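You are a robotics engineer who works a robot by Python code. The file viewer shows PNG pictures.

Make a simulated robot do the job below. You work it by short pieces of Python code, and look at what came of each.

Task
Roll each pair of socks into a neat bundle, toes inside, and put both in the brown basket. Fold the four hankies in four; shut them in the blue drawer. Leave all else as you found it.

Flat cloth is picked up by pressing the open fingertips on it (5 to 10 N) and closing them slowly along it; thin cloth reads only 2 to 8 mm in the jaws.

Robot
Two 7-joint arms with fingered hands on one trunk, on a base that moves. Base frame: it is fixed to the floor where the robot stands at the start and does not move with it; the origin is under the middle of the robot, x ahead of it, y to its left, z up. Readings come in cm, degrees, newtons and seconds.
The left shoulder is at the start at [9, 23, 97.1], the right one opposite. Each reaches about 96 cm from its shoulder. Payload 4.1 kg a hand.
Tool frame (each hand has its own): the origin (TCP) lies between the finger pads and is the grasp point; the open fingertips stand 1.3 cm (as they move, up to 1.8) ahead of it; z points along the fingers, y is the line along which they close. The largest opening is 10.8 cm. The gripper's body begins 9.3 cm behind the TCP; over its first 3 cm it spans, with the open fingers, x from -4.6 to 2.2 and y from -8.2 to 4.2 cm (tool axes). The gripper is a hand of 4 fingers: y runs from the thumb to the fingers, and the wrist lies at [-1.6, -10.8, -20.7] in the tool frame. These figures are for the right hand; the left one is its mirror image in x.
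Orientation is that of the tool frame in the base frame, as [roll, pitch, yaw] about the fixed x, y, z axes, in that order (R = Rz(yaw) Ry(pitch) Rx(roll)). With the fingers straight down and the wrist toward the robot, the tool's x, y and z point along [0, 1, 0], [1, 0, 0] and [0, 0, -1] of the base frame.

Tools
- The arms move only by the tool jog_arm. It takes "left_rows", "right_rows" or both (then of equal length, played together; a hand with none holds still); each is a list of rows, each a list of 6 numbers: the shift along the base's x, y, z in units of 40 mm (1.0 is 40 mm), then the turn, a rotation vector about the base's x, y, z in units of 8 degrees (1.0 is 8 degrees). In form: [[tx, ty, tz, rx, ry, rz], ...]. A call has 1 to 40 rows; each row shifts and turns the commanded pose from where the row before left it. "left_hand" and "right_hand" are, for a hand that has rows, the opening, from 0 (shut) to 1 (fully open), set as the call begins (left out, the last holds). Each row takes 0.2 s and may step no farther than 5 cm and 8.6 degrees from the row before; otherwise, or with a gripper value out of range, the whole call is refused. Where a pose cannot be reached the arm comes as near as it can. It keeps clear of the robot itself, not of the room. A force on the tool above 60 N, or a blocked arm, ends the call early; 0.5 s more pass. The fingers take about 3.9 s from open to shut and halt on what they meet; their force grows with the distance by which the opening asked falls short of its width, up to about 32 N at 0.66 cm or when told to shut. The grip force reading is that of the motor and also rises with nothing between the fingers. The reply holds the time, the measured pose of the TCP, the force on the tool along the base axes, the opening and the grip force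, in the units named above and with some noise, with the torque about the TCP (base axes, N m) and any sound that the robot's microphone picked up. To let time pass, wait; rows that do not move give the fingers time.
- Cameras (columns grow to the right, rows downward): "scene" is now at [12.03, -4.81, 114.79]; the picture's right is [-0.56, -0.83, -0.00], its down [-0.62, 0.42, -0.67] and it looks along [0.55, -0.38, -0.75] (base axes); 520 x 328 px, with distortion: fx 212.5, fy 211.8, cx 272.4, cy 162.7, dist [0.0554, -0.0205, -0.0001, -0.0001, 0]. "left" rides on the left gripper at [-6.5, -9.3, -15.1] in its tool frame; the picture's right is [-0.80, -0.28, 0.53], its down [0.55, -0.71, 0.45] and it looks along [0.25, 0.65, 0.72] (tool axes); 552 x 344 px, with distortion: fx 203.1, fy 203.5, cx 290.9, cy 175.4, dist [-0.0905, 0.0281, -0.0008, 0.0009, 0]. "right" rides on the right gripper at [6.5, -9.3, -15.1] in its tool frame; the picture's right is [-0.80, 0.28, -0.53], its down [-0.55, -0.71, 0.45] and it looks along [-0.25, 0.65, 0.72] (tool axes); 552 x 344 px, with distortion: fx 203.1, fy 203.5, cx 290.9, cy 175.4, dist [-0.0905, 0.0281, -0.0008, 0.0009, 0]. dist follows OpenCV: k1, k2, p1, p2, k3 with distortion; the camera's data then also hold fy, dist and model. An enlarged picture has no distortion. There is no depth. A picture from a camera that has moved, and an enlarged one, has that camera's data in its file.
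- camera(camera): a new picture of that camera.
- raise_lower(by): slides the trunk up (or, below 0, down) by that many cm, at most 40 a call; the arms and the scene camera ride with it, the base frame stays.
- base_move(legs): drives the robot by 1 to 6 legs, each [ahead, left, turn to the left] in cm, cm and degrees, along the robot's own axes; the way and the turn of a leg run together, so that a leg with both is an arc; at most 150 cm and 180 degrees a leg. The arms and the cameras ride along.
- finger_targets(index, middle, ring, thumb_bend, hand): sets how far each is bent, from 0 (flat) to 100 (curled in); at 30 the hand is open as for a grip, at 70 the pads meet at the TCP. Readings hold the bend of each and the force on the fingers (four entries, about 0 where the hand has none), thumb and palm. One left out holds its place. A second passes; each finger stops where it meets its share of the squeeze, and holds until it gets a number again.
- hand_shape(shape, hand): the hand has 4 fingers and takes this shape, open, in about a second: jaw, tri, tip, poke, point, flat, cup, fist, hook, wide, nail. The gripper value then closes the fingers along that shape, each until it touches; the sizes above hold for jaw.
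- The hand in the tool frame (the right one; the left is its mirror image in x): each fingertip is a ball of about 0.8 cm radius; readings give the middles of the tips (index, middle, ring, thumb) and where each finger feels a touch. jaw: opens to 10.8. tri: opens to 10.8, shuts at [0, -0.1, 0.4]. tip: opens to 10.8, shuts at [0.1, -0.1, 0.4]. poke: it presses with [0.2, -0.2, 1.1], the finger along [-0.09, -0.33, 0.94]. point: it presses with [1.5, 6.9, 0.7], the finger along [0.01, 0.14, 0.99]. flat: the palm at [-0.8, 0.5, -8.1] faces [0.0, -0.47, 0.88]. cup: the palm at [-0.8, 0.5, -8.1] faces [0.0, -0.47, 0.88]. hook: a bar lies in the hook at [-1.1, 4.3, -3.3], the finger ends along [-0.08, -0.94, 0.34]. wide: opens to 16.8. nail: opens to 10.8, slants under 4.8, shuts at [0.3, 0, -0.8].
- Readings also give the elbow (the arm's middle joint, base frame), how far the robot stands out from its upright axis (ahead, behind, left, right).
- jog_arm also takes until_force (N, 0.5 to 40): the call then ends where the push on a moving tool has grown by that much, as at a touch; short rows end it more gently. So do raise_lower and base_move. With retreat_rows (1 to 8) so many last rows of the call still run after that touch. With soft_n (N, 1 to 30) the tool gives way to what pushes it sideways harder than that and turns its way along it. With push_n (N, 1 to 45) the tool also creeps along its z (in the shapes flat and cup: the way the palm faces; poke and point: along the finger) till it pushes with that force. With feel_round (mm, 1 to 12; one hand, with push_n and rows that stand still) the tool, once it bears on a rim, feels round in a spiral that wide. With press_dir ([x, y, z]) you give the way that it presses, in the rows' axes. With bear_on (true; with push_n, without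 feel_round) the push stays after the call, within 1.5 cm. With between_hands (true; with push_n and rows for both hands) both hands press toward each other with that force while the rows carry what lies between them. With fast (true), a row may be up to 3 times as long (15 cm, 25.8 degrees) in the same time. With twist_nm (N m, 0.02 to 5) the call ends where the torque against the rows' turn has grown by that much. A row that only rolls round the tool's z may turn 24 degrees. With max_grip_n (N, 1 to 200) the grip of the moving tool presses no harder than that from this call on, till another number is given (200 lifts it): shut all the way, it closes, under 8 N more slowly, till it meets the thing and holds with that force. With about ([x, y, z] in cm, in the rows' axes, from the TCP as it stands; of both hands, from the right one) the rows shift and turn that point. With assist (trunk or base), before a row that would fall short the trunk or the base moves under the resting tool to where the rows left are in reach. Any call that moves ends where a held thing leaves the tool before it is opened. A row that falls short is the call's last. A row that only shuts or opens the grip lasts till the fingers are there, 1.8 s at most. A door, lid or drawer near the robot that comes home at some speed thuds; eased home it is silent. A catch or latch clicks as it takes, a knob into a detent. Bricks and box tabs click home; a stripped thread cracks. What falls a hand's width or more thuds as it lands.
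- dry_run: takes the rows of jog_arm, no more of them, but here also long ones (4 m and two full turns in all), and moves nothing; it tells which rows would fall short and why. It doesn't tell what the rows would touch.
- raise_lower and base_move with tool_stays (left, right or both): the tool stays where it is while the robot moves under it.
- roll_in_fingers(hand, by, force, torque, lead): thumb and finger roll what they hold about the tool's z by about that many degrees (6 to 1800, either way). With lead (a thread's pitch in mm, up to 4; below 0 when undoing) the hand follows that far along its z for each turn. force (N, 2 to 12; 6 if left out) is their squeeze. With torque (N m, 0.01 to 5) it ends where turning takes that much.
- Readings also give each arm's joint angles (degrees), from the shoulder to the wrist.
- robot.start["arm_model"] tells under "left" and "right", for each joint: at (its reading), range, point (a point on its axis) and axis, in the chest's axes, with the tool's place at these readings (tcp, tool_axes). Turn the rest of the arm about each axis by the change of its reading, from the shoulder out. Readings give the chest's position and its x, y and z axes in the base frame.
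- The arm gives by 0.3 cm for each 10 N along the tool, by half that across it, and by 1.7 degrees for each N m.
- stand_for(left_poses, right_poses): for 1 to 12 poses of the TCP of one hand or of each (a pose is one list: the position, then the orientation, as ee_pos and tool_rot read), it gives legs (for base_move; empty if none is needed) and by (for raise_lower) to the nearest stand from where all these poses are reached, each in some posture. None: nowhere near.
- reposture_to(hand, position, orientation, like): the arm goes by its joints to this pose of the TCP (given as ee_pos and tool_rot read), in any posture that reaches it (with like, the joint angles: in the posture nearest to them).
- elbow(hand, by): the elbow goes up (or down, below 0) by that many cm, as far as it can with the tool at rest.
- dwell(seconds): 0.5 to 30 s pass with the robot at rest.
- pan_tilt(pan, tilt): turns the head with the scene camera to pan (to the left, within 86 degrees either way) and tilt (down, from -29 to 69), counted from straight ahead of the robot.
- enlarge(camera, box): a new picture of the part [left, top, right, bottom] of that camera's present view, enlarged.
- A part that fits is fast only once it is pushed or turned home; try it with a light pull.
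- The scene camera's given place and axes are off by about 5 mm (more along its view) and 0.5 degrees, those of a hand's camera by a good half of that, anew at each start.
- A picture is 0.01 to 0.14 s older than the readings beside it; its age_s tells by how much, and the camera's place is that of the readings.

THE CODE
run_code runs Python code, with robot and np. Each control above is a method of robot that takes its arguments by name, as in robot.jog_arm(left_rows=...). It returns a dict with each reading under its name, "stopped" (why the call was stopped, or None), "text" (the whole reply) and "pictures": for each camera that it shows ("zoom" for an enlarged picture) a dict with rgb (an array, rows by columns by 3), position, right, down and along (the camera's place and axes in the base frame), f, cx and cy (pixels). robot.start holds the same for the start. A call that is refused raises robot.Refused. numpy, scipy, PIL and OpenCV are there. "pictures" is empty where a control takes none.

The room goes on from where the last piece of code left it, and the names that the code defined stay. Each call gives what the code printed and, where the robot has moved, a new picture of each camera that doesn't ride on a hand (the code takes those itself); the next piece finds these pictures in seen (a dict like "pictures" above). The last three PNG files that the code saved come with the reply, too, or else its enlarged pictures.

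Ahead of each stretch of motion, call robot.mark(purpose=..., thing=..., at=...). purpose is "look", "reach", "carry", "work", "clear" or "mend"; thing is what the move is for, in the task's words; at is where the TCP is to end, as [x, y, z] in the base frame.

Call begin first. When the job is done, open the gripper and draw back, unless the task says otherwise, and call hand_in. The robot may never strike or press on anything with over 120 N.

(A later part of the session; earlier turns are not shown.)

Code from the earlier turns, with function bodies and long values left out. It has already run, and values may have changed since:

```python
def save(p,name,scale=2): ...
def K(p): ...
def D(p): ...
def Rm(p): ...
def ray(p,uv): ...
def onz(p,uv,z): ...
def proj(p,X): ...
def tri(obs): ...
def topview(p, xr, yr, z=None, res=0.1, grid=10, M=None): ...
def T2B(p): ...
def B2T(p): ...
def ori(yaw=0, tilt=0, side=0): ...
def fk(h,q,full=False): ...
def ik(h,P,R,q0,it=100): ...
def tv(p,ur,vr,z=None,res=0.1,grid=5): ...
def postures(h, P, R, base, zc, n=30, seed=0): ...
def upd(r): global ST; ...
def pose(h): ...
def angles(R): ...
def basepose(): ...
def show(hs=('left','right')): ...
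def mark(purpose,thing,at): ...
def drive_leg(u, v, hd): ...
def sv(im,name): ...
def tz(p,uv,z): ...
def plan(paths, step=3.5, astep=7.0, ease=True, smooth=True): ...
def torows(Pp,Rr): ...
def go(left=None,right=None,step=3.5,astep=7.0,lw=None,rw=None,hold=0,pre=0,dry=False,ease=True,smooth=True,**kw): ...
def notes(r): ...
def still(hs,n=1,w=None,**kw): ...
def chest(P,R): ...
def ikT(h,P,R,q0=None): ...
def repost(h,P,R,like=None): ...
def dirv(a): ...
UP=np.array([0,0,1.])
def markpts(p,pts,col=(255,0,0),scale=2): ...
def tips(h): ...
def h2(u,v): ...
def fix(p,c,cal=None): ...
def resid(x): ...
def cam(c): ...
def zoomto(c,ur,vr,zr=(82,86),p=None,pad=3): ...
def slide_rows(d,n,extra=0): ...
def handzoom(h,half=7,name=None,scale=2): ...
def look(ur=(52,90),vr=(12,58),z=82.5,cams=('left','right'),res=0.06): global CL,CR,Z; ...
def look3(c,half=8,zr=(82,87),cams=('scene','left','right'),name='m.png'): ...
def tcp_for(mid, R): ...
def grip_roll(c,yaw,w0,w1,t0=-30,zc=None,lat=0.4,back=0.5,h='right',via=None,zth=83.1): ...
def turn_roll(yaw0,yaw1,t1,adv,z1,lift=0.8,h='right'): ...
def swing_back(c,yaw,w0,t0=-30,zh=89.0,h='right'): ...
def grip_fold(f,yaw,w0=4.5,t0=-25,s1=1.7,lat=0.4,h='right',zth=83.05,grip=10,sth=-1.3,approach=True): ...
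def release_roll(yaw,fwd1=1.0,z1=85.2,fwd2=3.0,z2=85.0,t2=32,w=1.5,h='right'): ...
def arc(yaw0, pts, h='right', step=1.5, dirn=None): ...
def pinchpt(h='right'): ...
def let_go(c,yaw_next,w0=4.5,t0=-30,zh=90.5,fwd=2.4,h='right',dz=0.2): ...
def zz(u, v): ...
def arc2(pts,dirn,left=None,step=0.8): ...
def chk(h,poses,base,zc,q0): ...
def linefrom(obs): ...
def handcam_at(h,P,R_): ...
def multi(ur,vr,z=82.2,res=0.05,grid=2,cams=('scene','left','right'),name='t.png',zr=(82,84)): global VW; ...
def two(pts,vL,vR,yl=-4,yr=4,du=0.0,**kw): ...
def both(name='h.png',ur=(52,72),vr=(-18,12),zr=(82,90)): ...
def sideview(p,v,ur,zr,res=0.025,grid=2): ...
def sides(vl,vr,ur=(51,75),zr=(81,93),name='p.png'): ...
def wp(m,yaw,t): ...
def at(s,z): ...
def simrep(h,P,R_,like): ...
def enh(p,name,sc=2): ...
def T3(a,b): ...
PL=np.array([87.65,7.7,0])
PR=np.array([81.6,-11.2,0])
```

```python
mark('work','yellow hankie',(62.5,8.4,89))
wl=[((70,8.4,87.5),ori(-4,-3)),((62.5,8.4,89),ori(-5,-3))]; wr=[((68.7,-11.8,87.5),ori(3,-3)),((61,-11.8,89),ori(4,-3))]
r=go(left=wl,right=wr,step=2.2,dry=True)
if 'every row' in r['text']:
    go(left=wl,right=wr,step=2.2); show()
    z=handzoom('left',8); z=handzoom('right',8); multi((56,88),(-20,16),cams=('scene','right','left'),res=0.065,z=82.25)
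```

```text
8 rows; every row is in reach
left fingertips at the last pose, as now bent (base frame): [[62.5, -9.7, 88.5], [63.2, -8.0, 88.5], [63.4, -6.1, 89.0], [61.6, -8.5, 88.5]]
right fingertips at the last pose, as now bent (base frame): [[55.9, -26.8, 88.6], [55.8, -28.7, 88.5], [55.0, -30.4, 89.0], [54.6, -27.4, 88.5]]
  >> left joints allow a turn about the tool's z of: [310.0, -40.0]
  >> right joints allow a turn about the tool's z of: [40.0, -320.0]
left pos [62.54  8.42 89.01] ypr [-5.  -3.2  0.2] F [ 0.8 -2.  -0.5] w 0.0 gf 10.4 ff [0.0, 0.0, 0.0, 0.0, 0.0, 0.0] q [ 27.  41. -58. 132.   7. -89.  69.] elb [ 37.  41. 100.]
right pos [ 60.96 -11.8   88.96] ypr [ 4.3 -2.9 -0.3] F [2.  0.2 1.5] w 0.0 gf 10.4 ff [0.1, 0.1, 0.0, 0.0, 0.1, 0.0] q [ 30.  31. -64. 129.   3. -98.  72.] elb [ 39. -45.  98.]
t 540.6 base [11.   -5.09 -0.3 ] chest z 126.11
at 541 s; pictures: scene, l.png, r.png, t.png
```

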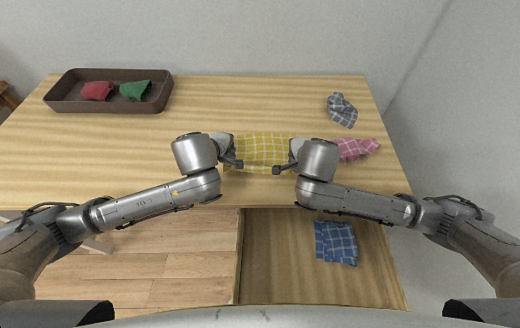

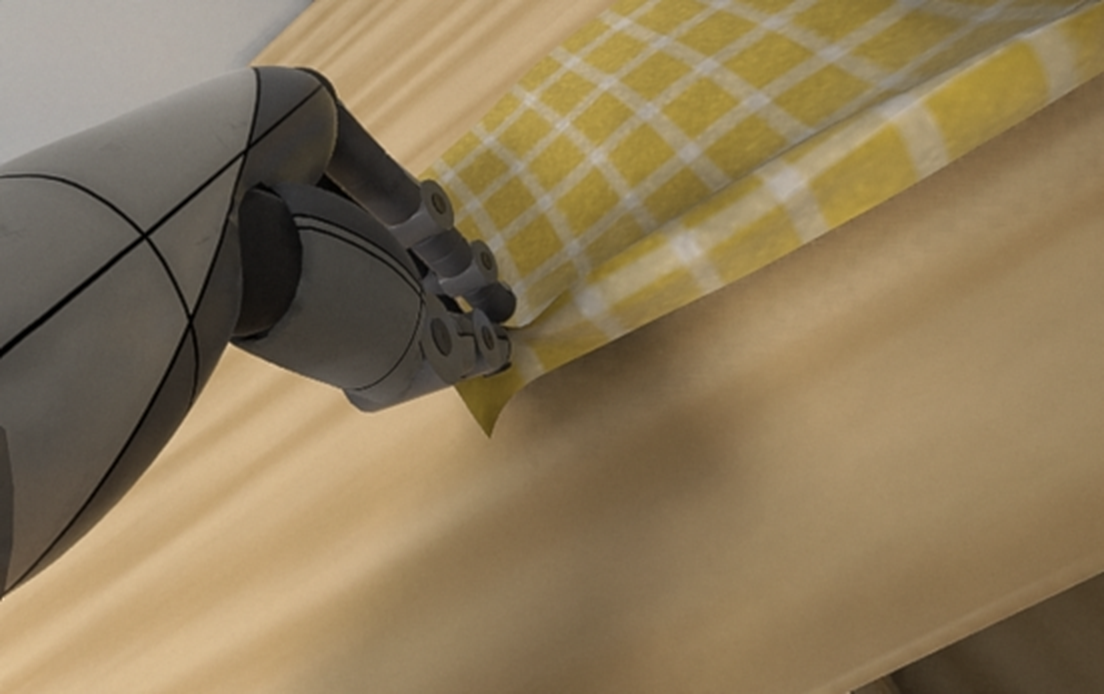

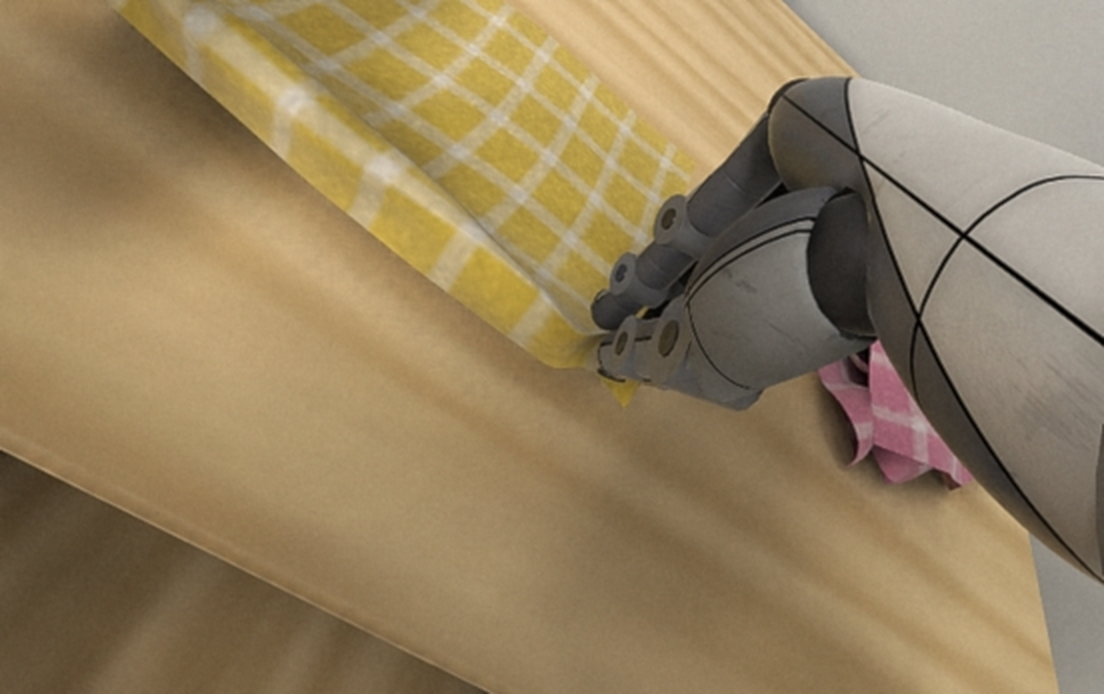

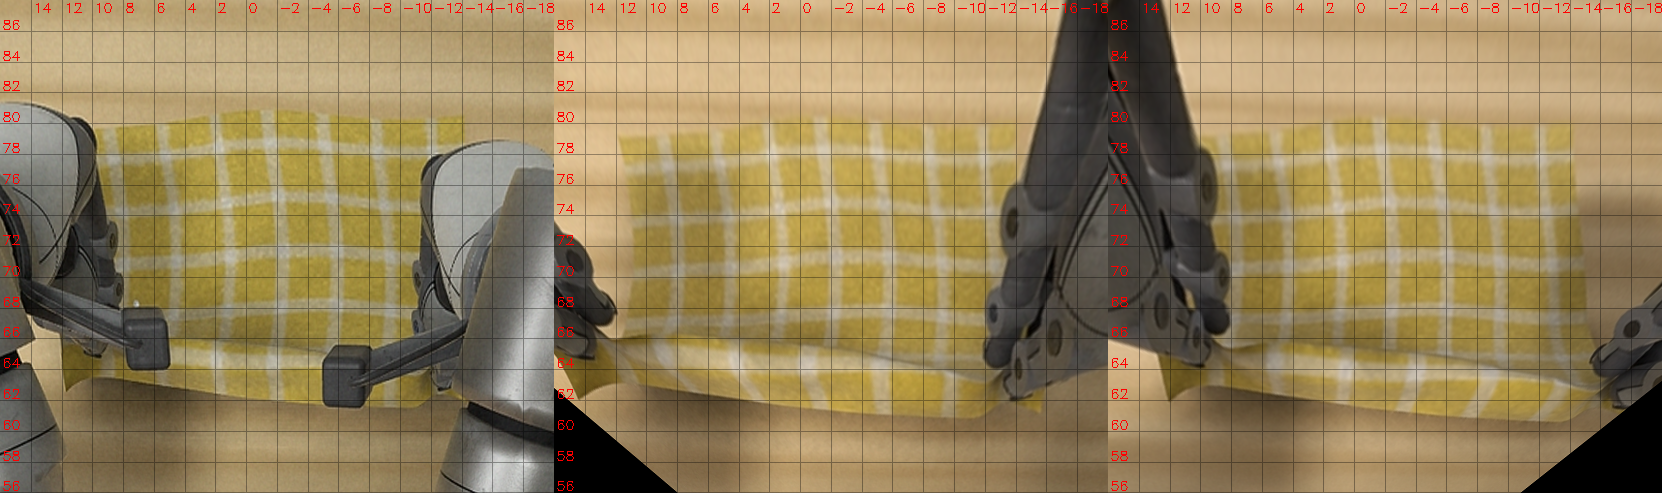

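```python
def wp(m,yaw,t): R_=ori(yaw,t); return (tcp_for(m,R_),R_)
mark('work','yellow hankie',(73.7,8.9,86))
wl=[wp((66.5,8.6,89.0),-4,5),wp((70.5,8.8,87.9),-3,14),wp((73.6,8.9,85.6),-2,22)]
wr=[wp((66.5,-11.6,89.8),4,5),wp((72,-11.4,88.3),4,14),wp((75.8,-11.3,85.6),5,22)]
r=go(left=wl,right=wr,step=1.6,dry=True)
if 'every row' in r['text']:
    go(left=wl,right=wr,step=1.6); show()
    z=handzoom('left',8); z=handzoom('right',8); multi((58,88),(-20,16),cams=('scene','right','left'),res=0.065,z=82.5)
```

```text
12 rows; every row is in reach
left fingertips at the last pose, as now bent (base frame): [[73.4, -12.2, 85.3], [73.9, -10.5, 85.3], [74.3, -8.6, 85.9], [72.5, -11.1, 85.9]]
right fingertips at the last pose, as now bent (base frame): [[70.4, -30.3, 85.5], [70.2, -32.2, 85.3], [69.7, -33.9, 85.9], [69.2, -31.0, 85.9]]
  >> left joints allow a turn about the tool's z of: [120.0, -40.0]
  >> right joints allow a turn about the tool's z of: [40.0, -100.0]
left pos [73.75  8.92 85.91] ypr [-2.  22.   0.1] F [-0.5 -1.9 -0.3] w 0.0 gf 10.1 ff [0.0, 0.0, 0.1, 0.0, 0.1, 0.0] q [ 44.  34. -50.  99.  43. -90.  57.] elb [ 47.  34. 105.]
right pos [ 76.02 -11.24  85.89] ypr [ 5.  22.1  0.2] F [ 0.3 -0.4  1.7] w 0.0 gf 9.8 ff [0.0, 0.0, 0.0, 0.0, 0.1, 0.0] q [ 49.  23. -52.  89.  40. -90.  55.] elb [ 50. -37. 105.]
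t 543.7 base [11.   -5.09 -0.3 ] chest z 126.09
at 544 s; pictures: scene, l.png, r.png, t.png
```

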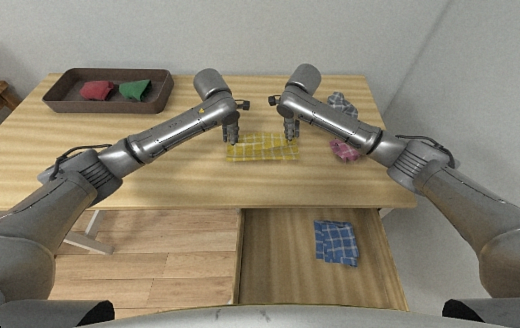

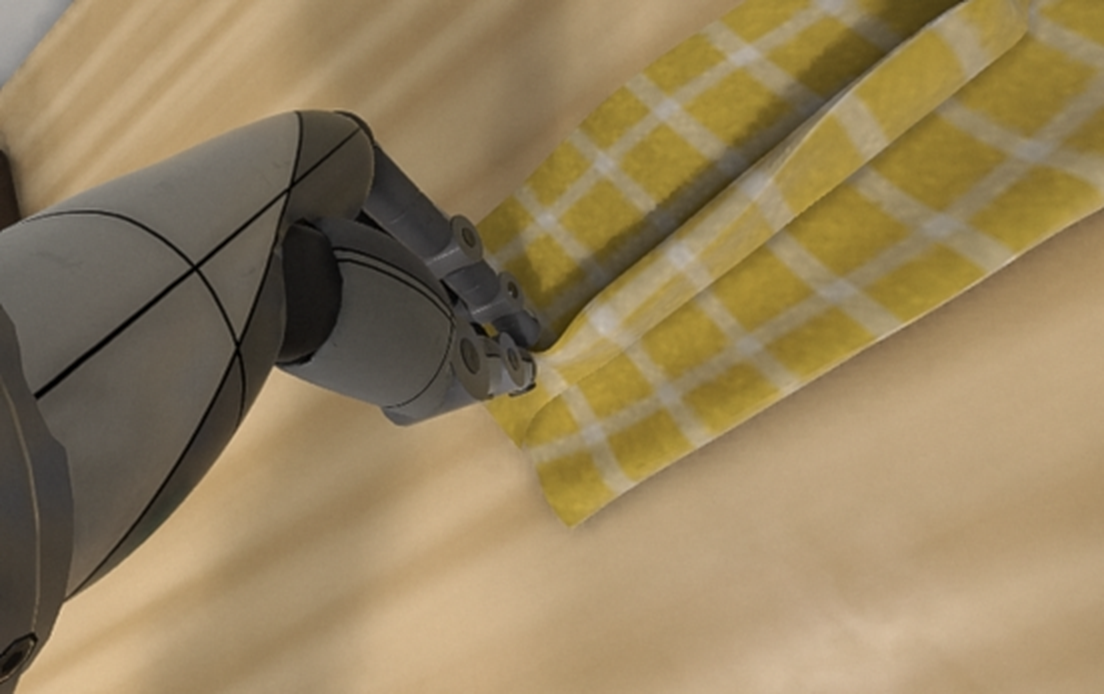

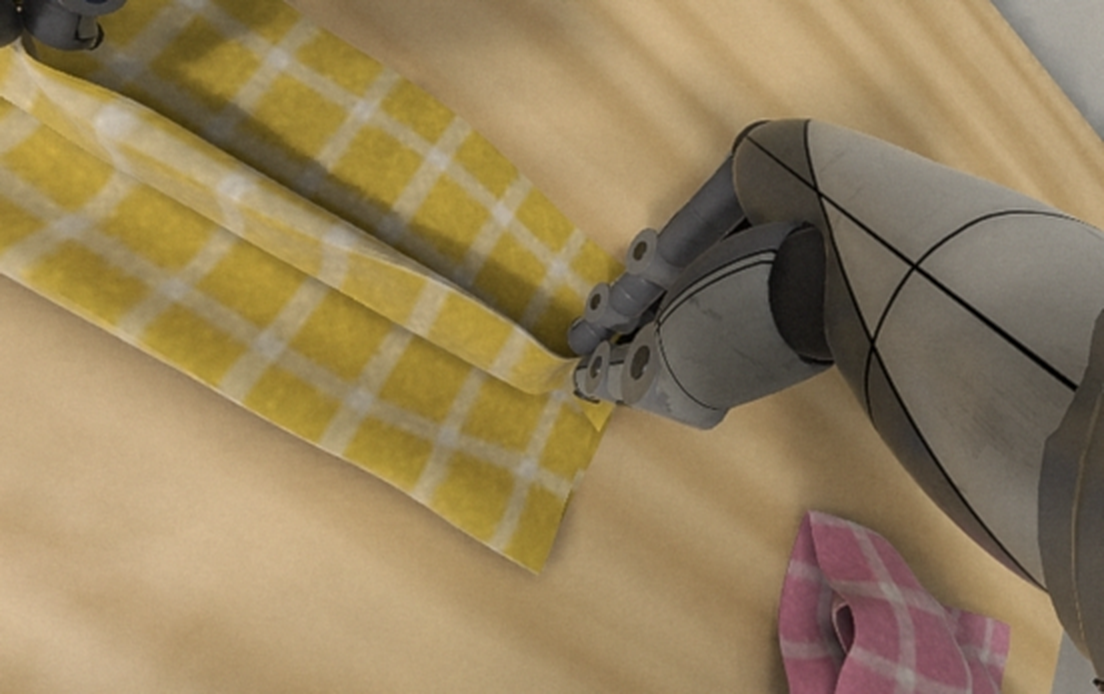

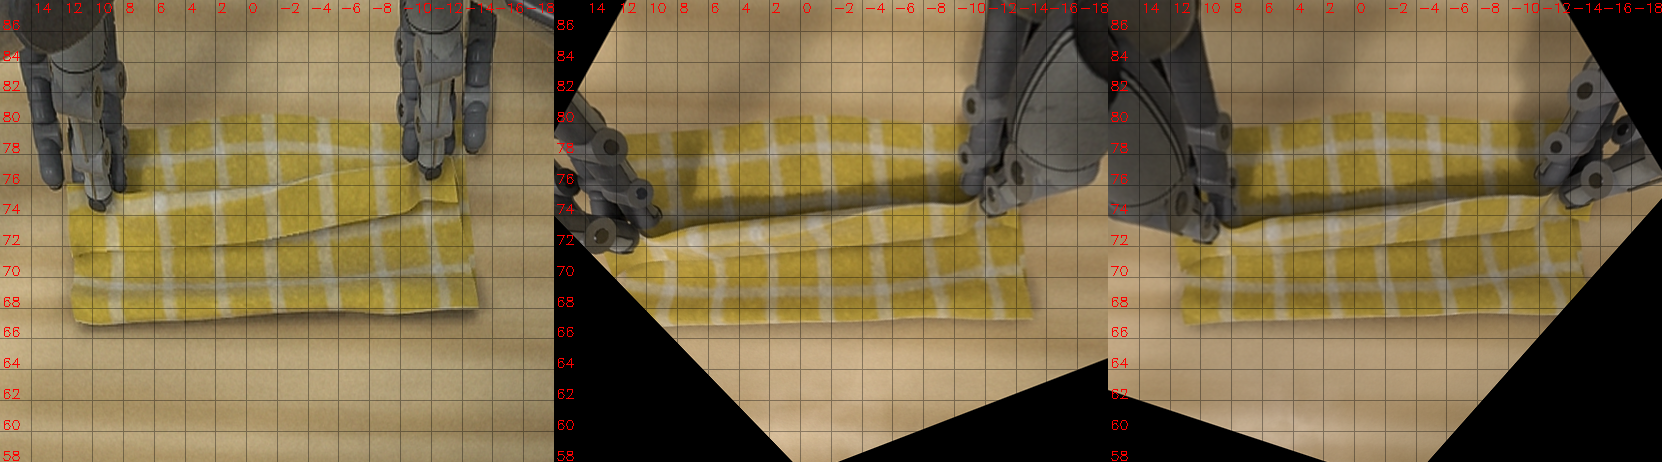

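```python
GL=pinchpt('left'); GR=pinchpt('right')
mark('clear','yellow hankie',(80,9,85.5))
def f_(G,s,z): return np.array([G[0]+s,G[1],z])
go(left=[wp(f_(GL,-0.2,85.6),-2,21),wp(f_(GL,3.0,85.2),-2,10)],right=[wp(f_(GR,-0.2,85.6),5,21),wp(f_(GR,3.0,85.2),5,10)],lw=2.6,rw=2.6,step=0.7,astep=4,pre=3); show()
z=handzoom('left',8); z=handzoom('right',8); multi((58,88),(-20,16),cams=('scene','right','left'),res=0.065,z=82.5)
```

```text
>> left joints allow a turn about the tool's z of: [130.0, -40.0]
  >> right joints allow a turn about the tool's z of: [40.0, -110.0]
left pos [76.77  8.93 85.59] ypr [-2.2 10.  -0.4] F [-1.5 -0.8 -0.7] w 2.54 gf 0.0 ff [0.0, 0.1, 0.0, 0.0, 0.1, 0.0] q [ 42.  35. -52. 100.  31. -81.  59.] elb [ 46.  35. 104.]
right pos [ 78.96 -11.29  85.57] ypr [ 4.9  9.8 -0.3] F [-0.  -1.5  1.1] w 2.59 gf 0.1 ff [0.0, 0.0, 0.0, 0.1, 0.0, 0.1] q [ 47.  24. -54.  91.  29. -82.  57.] elb [ 49. -38. 103.]
t 547.4 base [11.   -5.09 -0.3 ] chest z 126.01
at 547 s; pictures: scene, l.png, r.png, t.png
```

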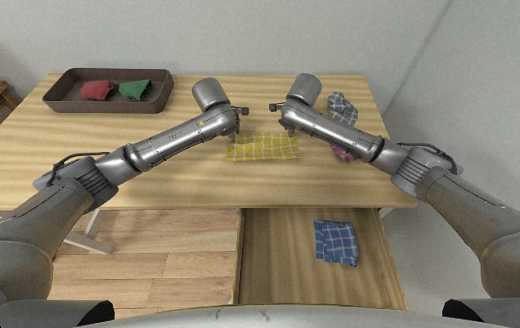

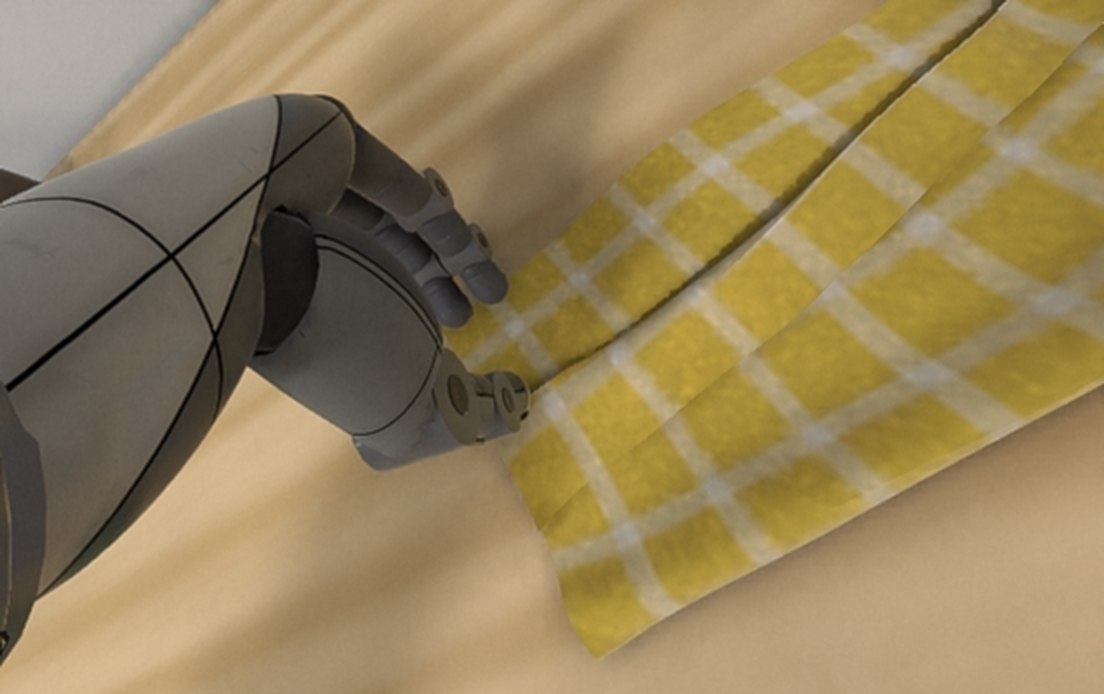

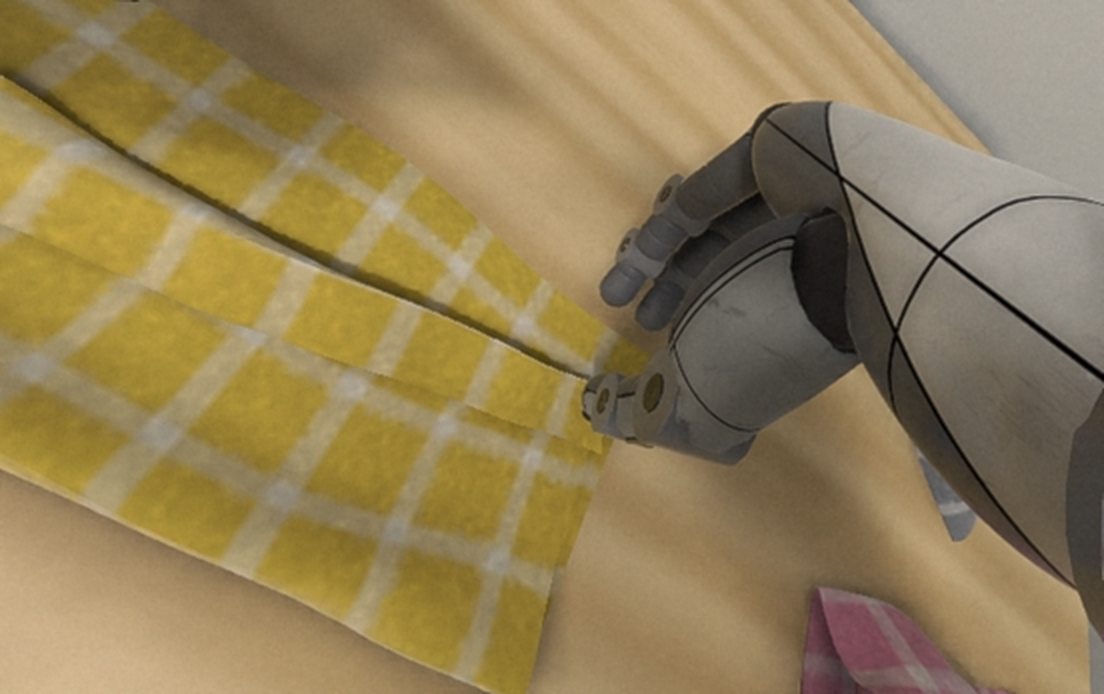

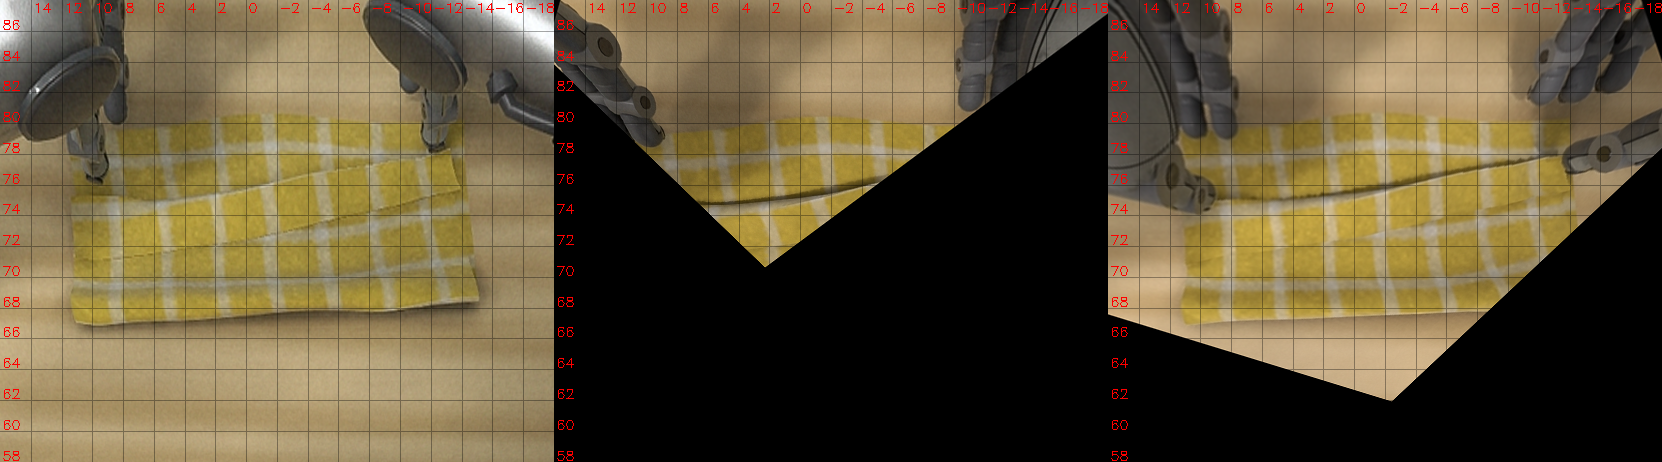

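```python
mark('mend','yellow hankie',(78,8.3,84.1))
RL=ori(-5,10); RR=ori(5,10)
go(left=[((73,8.4,86),RL),((69.8,8.3,85.3),RL),((69.8,8.3,84.1),RL)],right=[((76,-10.8,86),RR),((73.5,-10.6,85.4),RR),((73.5,-10.6,84.2),RR)],step=1.5); show(); print(tips('left'),tips('right'))
go(left=[((74.5,8.3,84.1),RL)],right=[((77,-10.6,84.2),RR)],step=0.8); show()
z=handzoom('left',8); z=handzoom('right',8); multi((58,88),(-20,16),cams=('scene','right','left'),res=0.065,z=82.5)
```

```text
>> left joints allow a turn about the tool's z of: [230.0, -50.0]
  >> right joints allow a turn about the tool's z of: [40.0, -140.0]
left pos [69.79  8.31 84.08] ypr [-4.7 10.   0.5] F [-0.3 -1.3  0.8] w 2.54 gf 0.0 ff [0.0, 0.0, 0.0, 0.1, 0.0, 0.0] q [ 35.  37. -54. 112.  26. -85.  62.] elb [ 42.  37. 102.]
right pos [ 73.47 -10.53  84.26] ypr [ 5.  10.2  0.2] F [ 0.6 -1.8 -0.3] w 2.59 gf 0.0 ff [0.1, 0.0, 0.0, 0.0, 0.0, 0.0] q [ 42.  25. -55. 100.  25. -86.  62.] elb [ 46. -40. 101.]
t 549.3 base [11.   -5.09 -0.3 ] chest z 126.02
[[71.74  7.33 83.18]
 [71.91  9.15 83.36]
 [72.04 10.95 83.64]
 [67.61  8.56 84.22]] [[ 75.32  -9.42  83.42]
 [ 75.52 -11.4   83.57]
 [ 75.8  -13.07  83.84]
 [ 71.25 -10.91  84.37]]
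  >> left joints allow a turn about the tool's z of: [140.0, -40.0]
  >> right joints allow a turn about the tool's z of: [40.0, -120.0]
left pos [74.52  8.28 84.08] ypr [-4.8 10.1 -0.1] F [-0.6 -2.2  0. ] w 2.54 gf 0.1 ff [0.1, 0.0, 0.0, 0.0, 0.0, 0.0] q [ 40.  35. -54. 103.  30. -80.  59.] elb [ 44.  36. 103.]
right pos [ 76.94 -10.59  84.16] ypr [5.  9.9 0.1] F [ 1.3 -0.6  1.5] w 2.59 gf 0.0 ff [0.0, 0.0, 0.1, 0.0, 0.0, 0.0] q [ 44.  24. -55.  93.  27. -82.  59.] elb [ 48. -39. 102.]
t 551.2 base [11.   -5.09 -0.3 ] chest z 125.99
at 551 s; pictures: scene, l.png, r.png, t.png
```

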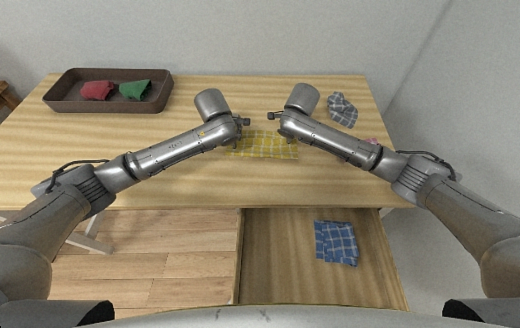

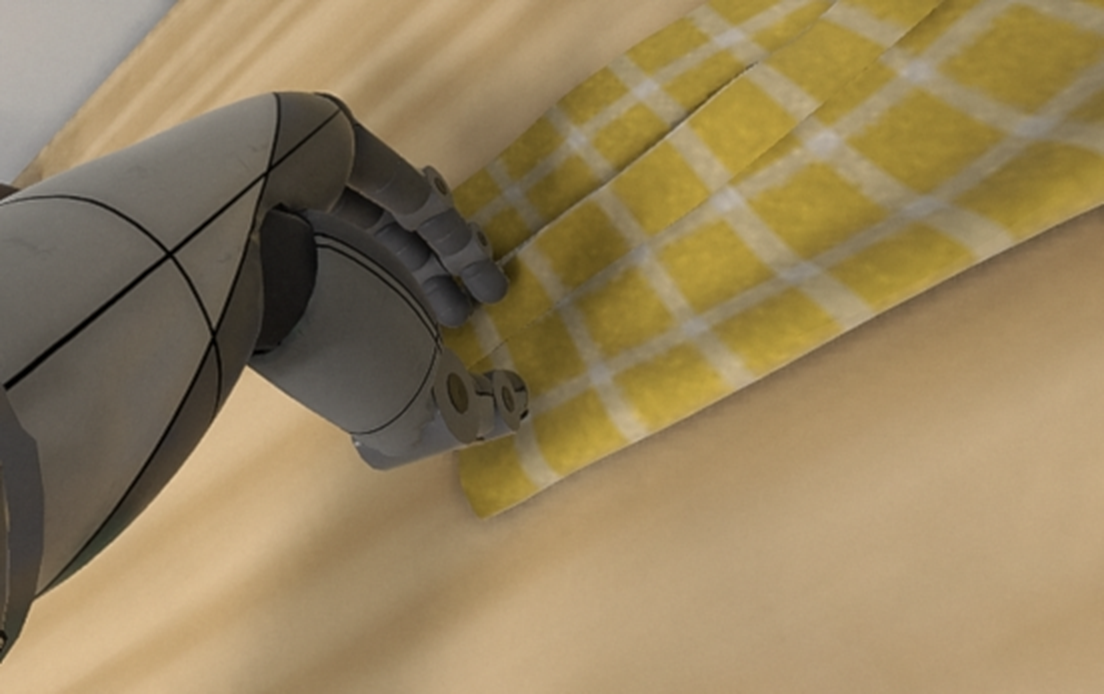

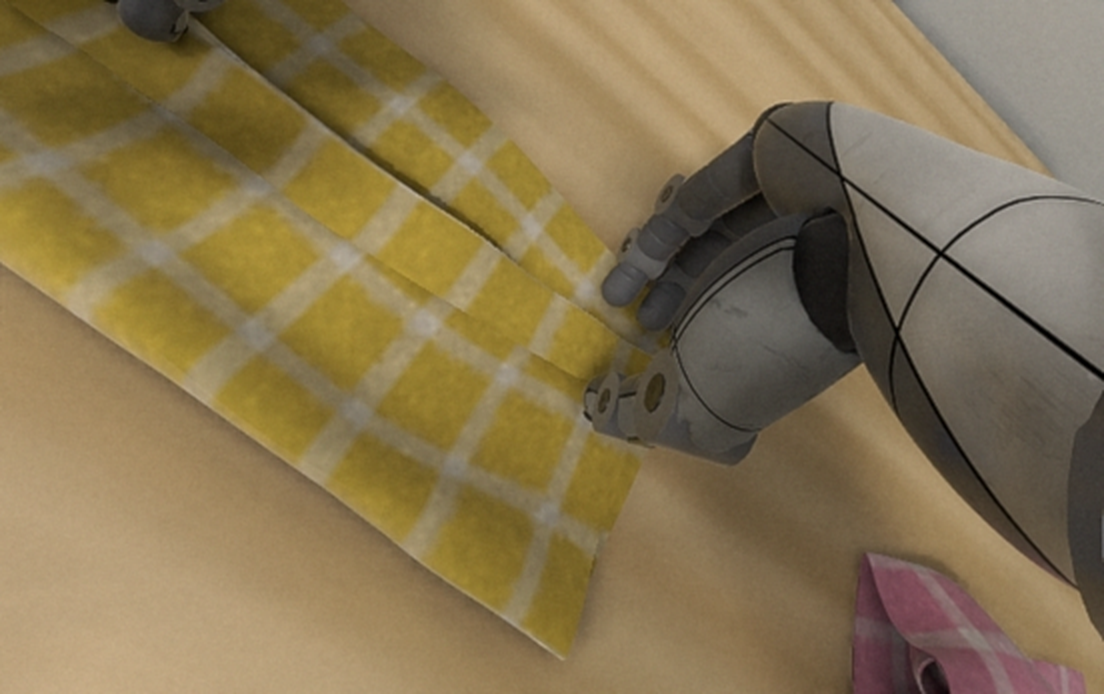

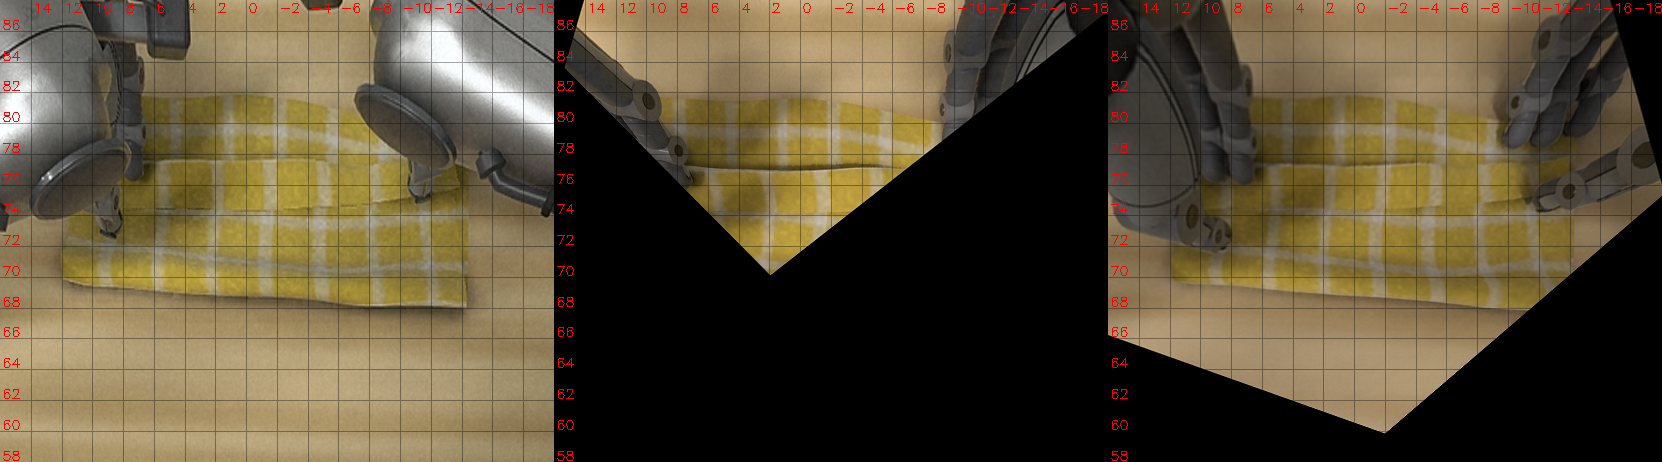

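```python
PL=np.array([72.3,9.1,0]); PR=np.array([71.2,-11.7,0]); RL=ori(-5,0.3); RR=ori(-1,0.3)
mark('mend','yellow hankie',PL+83.4*UP)
go(left=[((74.3,8.5,85.8),ori(-5,6)),(PL+85.6*UP,RL),(PL+83.8*UP,RL)],right=[((76.3,-10.9,85.9),ori(3,6)),(PR+85.7*UP,RR),(PR+83.9*UP,RR)],step=1.5,lw=3.2,rw=3.4)
still(['left','right'],5,push_n=7); show()
still(['left','right'],8,w=0,push_n=7,max_grip_n=10); show()
go(left=[((72.3,8.9,88),ori(-5,0))],right=[((71.6,-11.5,88),ori(1,0))],step=1.5); show()
z=handzoom('left',8); z=handzoom('right',8); multi((58,88),(-20,16),cams=('scene','right','left'),res=0.065,z=82.5)
```

```text
>> left joints allow a turn about the tool's z of: [230.0, -40.0]
  >> right joints allow a turn about the tool's z of: [40.0, -240.0]
  >> left_mean force: [-0.52, -0.33, 3.53]
  >> right_mean force: [2.22, -1.27, 3.46]
  >> left joints allow a turn about the tool's z of: [230.0, -40.0]
  >> right joints allow a turn about the tool's z of: [50.0, -240.0]
left pos [72.37  9.11 83.18] ypr [-5.2 -0.2 -0.2] F [-0.4 -0.1  5.9] w 3.24 gf 0.1 ff [0.1, 0.0, 0.1, 0.1, 0.0, 0.0] q [ 32.  37. -55. 110.  15. -75.  62.] elb [ 40.  38. 101.]
right pos [ 71.26 -11.72  83.38] ypr [-1.2 -0.1  0. ] F [ 2.6 -1.7  7. ] w 3.27 gf 0.1 ff [0.1, 0.0, 0.0, 0.0, 0.0, 0.0] q [ 35.  26. -59. 106.   8. -86.  71.] elb [ 42. -41.  98.]
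t 554.8 base [11.   -5.09 -0.3 ] chest z 126.02
  >> left_mean force: [0.9, -0.29, 7.08]
  >> right_mean force: [2.03, 0.06, 6.85]
  >> left joints allow a turn about the tool's z of: [230.0, -40.0]
  >> right joints allow a turn about the tool's z of: [50.0, -240.0]
left pos [72.31  9.02 83.29] ypr [-5.2 -0.1 -0.2] F [1.5 0.1 7.1] w 0.0 gf 9.6 ff [0.1, 0.0, 0.0, 0.1, 0.0, 0.0] q [ 32.  37. -55. 110.  15. -75.  62.] elb [ 40.  38. 101.]
right pos [ 71.18 -11.69  83.47] ypr [-1.2  0.2  0.1] F [1.8 0.6 6.6] w 0.0 gf 10.3 ff [0.1, 0.0, 0.0, 0.0, 0.0, 0.0] q [ 35.  26. -58. 106.   9. -86.  71.] elb [ 42. -41.  98.]
t 558.7 base [11.   -5.09 -0.3 ] chest z 126.01
  >> left joints allow a turn about the tool's z of: [240.0, -40.0]
  >> right joints allow a turn about the tool's z of: [40.0, -240.0]
left pos [72.3   8.96 87.64] ypr [-5.2  0.6  0.1] F [ 0.  -0.8 -2.2] w 0.0 gf 9.5 ff [0.0, 0.1, 0.1, 0.0, 0.0, 0.0] q [ 34.  38. -52. 114.  19. -81.  62.] elb [ 41.  38. 102.]
right pos [ 71.62 -11.57  87.66] ypr [ 1.1  0.2 -0.4] F [0.3 0.7 1.2] w 0.0 gf 10.0 ff [0.0, 0.0, 0.0, 0.1, 0.0, 0.0] q [ 38.  27. -56. 111.  12. -90.  68.] elb [ 44. -41. 100.]
t 560.2 base [11.   -5.09 -0.3 ] chest z 126.0
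at 560 s; pictures: scene, l.png, r.png, t.png
```

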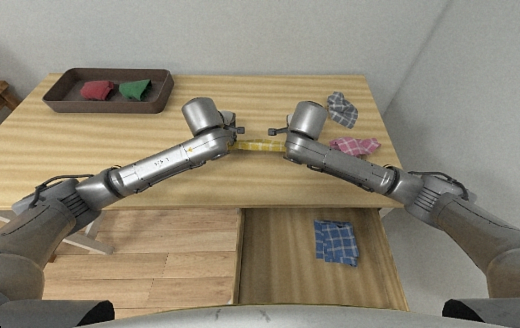

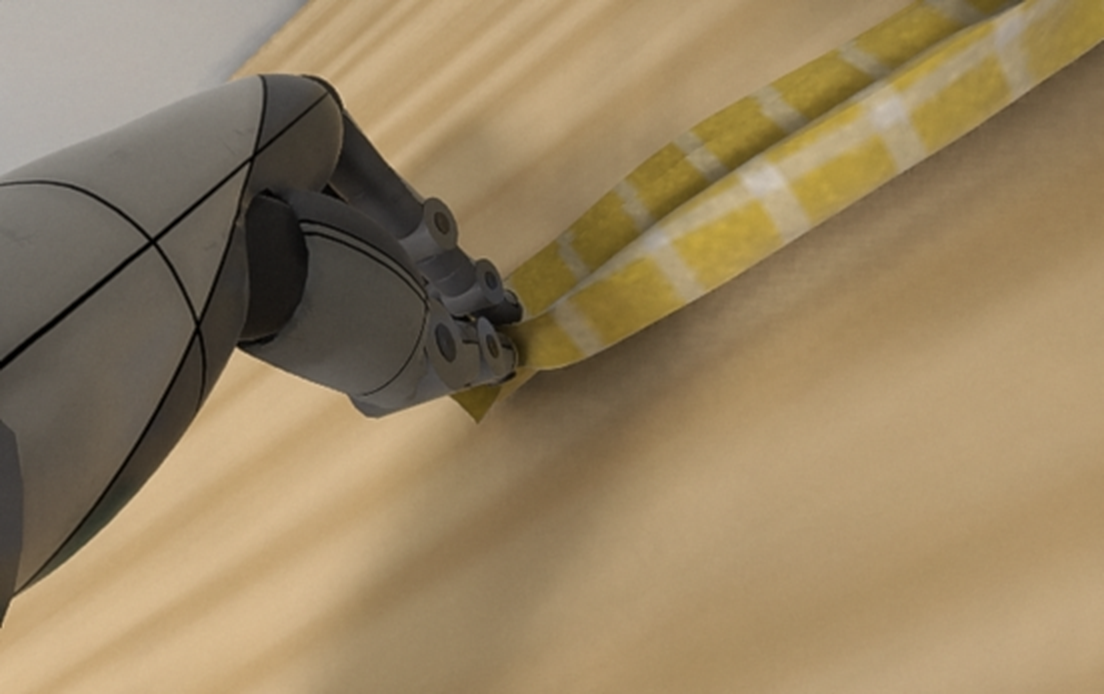

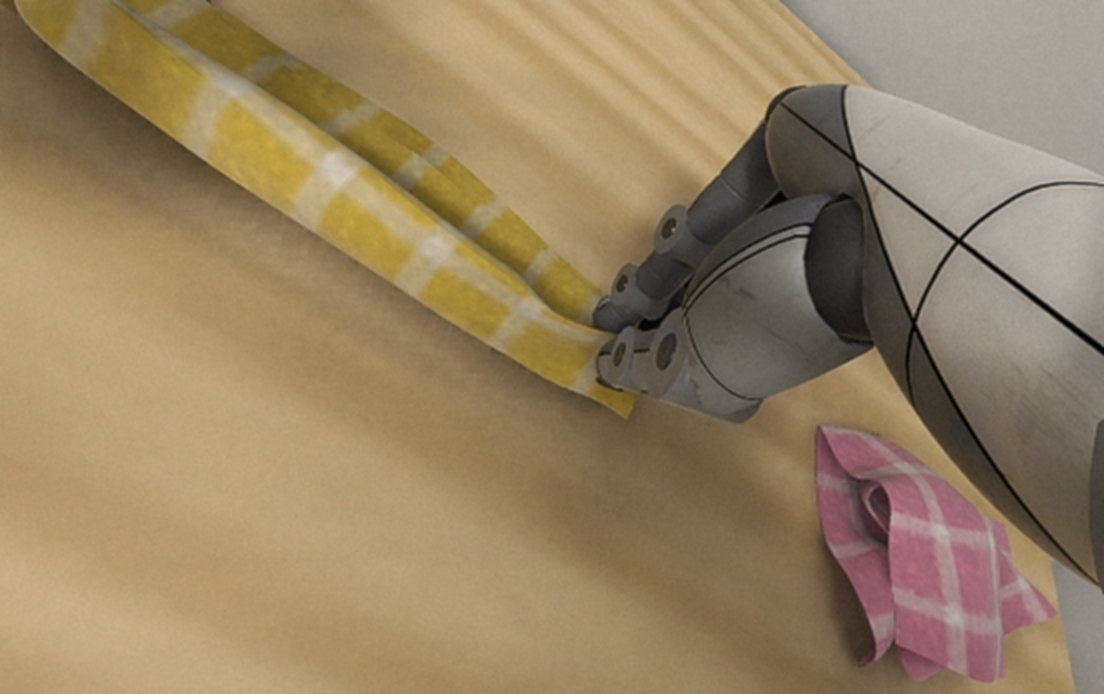

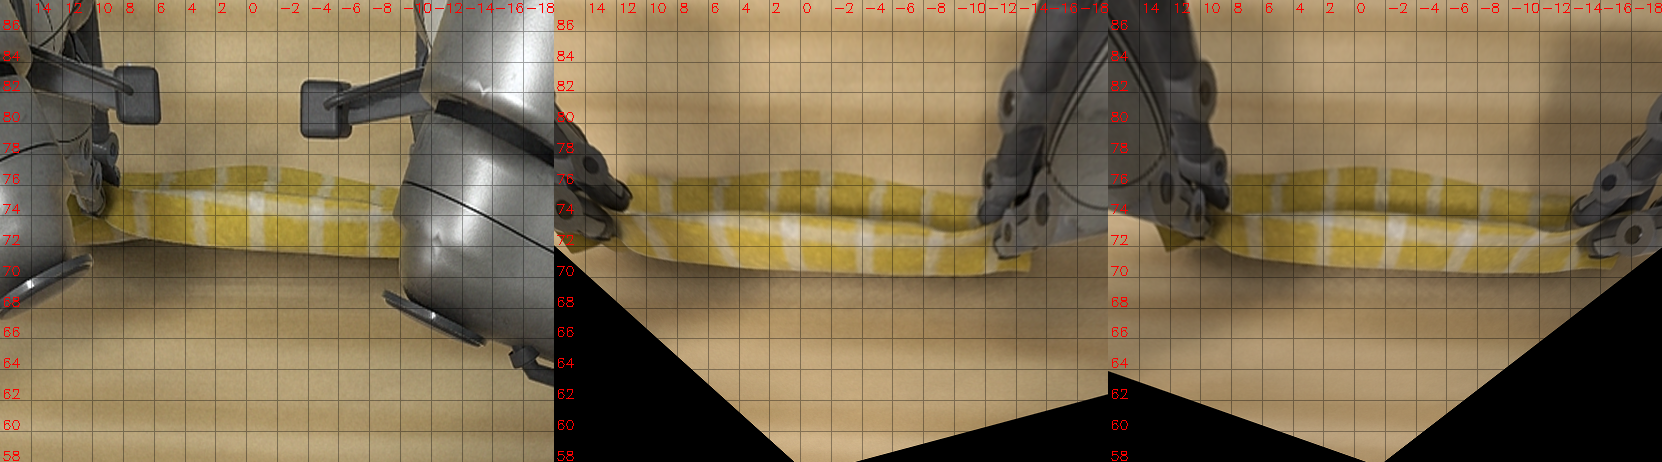

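```python
mark('mend','yellow hankie',(64,8.9,86))
pts=[(74,92.5,-10),(76,96,-22)]
two(pts,8.9,-11.6,yl=-4,yr=3,step=2.2); show()
z=handzoom('left',12); z=handzoom('right',12); save(zoomto('scene',(66,88),(-18,14),(82,96)),'s.png',2)
```

```text
>> left joints allow a turn about the tool's z of: [80.0, -50.0]
  >> right joints allow a turn about the tool's z of: [50.0, -90.0]
left pos [75.99  8.93 95.99] ypr [ -3.9 -22.2   0.1] F [-1.2 -0.1 -1.3] w 0.0 gf 9.9 ff [0.1, 0.0, 0.1, 0.0, 0.1, 0.0] q [ 33.  40. -52. 119.  -3. -75.  67.] elb [ 40.  39. 102.]
right pos [ 76.02 -11.61  95.99] ypr [  3.  -22.    0.1] F [ 2.3  1.6 -0.2] w 0.0 gf 10.3 ff [0.1, 0.0, 0.0, 0.1, 0.0, 0.1] q [ 38.  30. -57. 114.  -6. -82.  70.] elb [ 44. -43. 101.]
t 562.2 base [11.   -5.09 -0.3 ] chest z 126.04
at 563 s; pictures: scene, l.png, r.png, s.png
```

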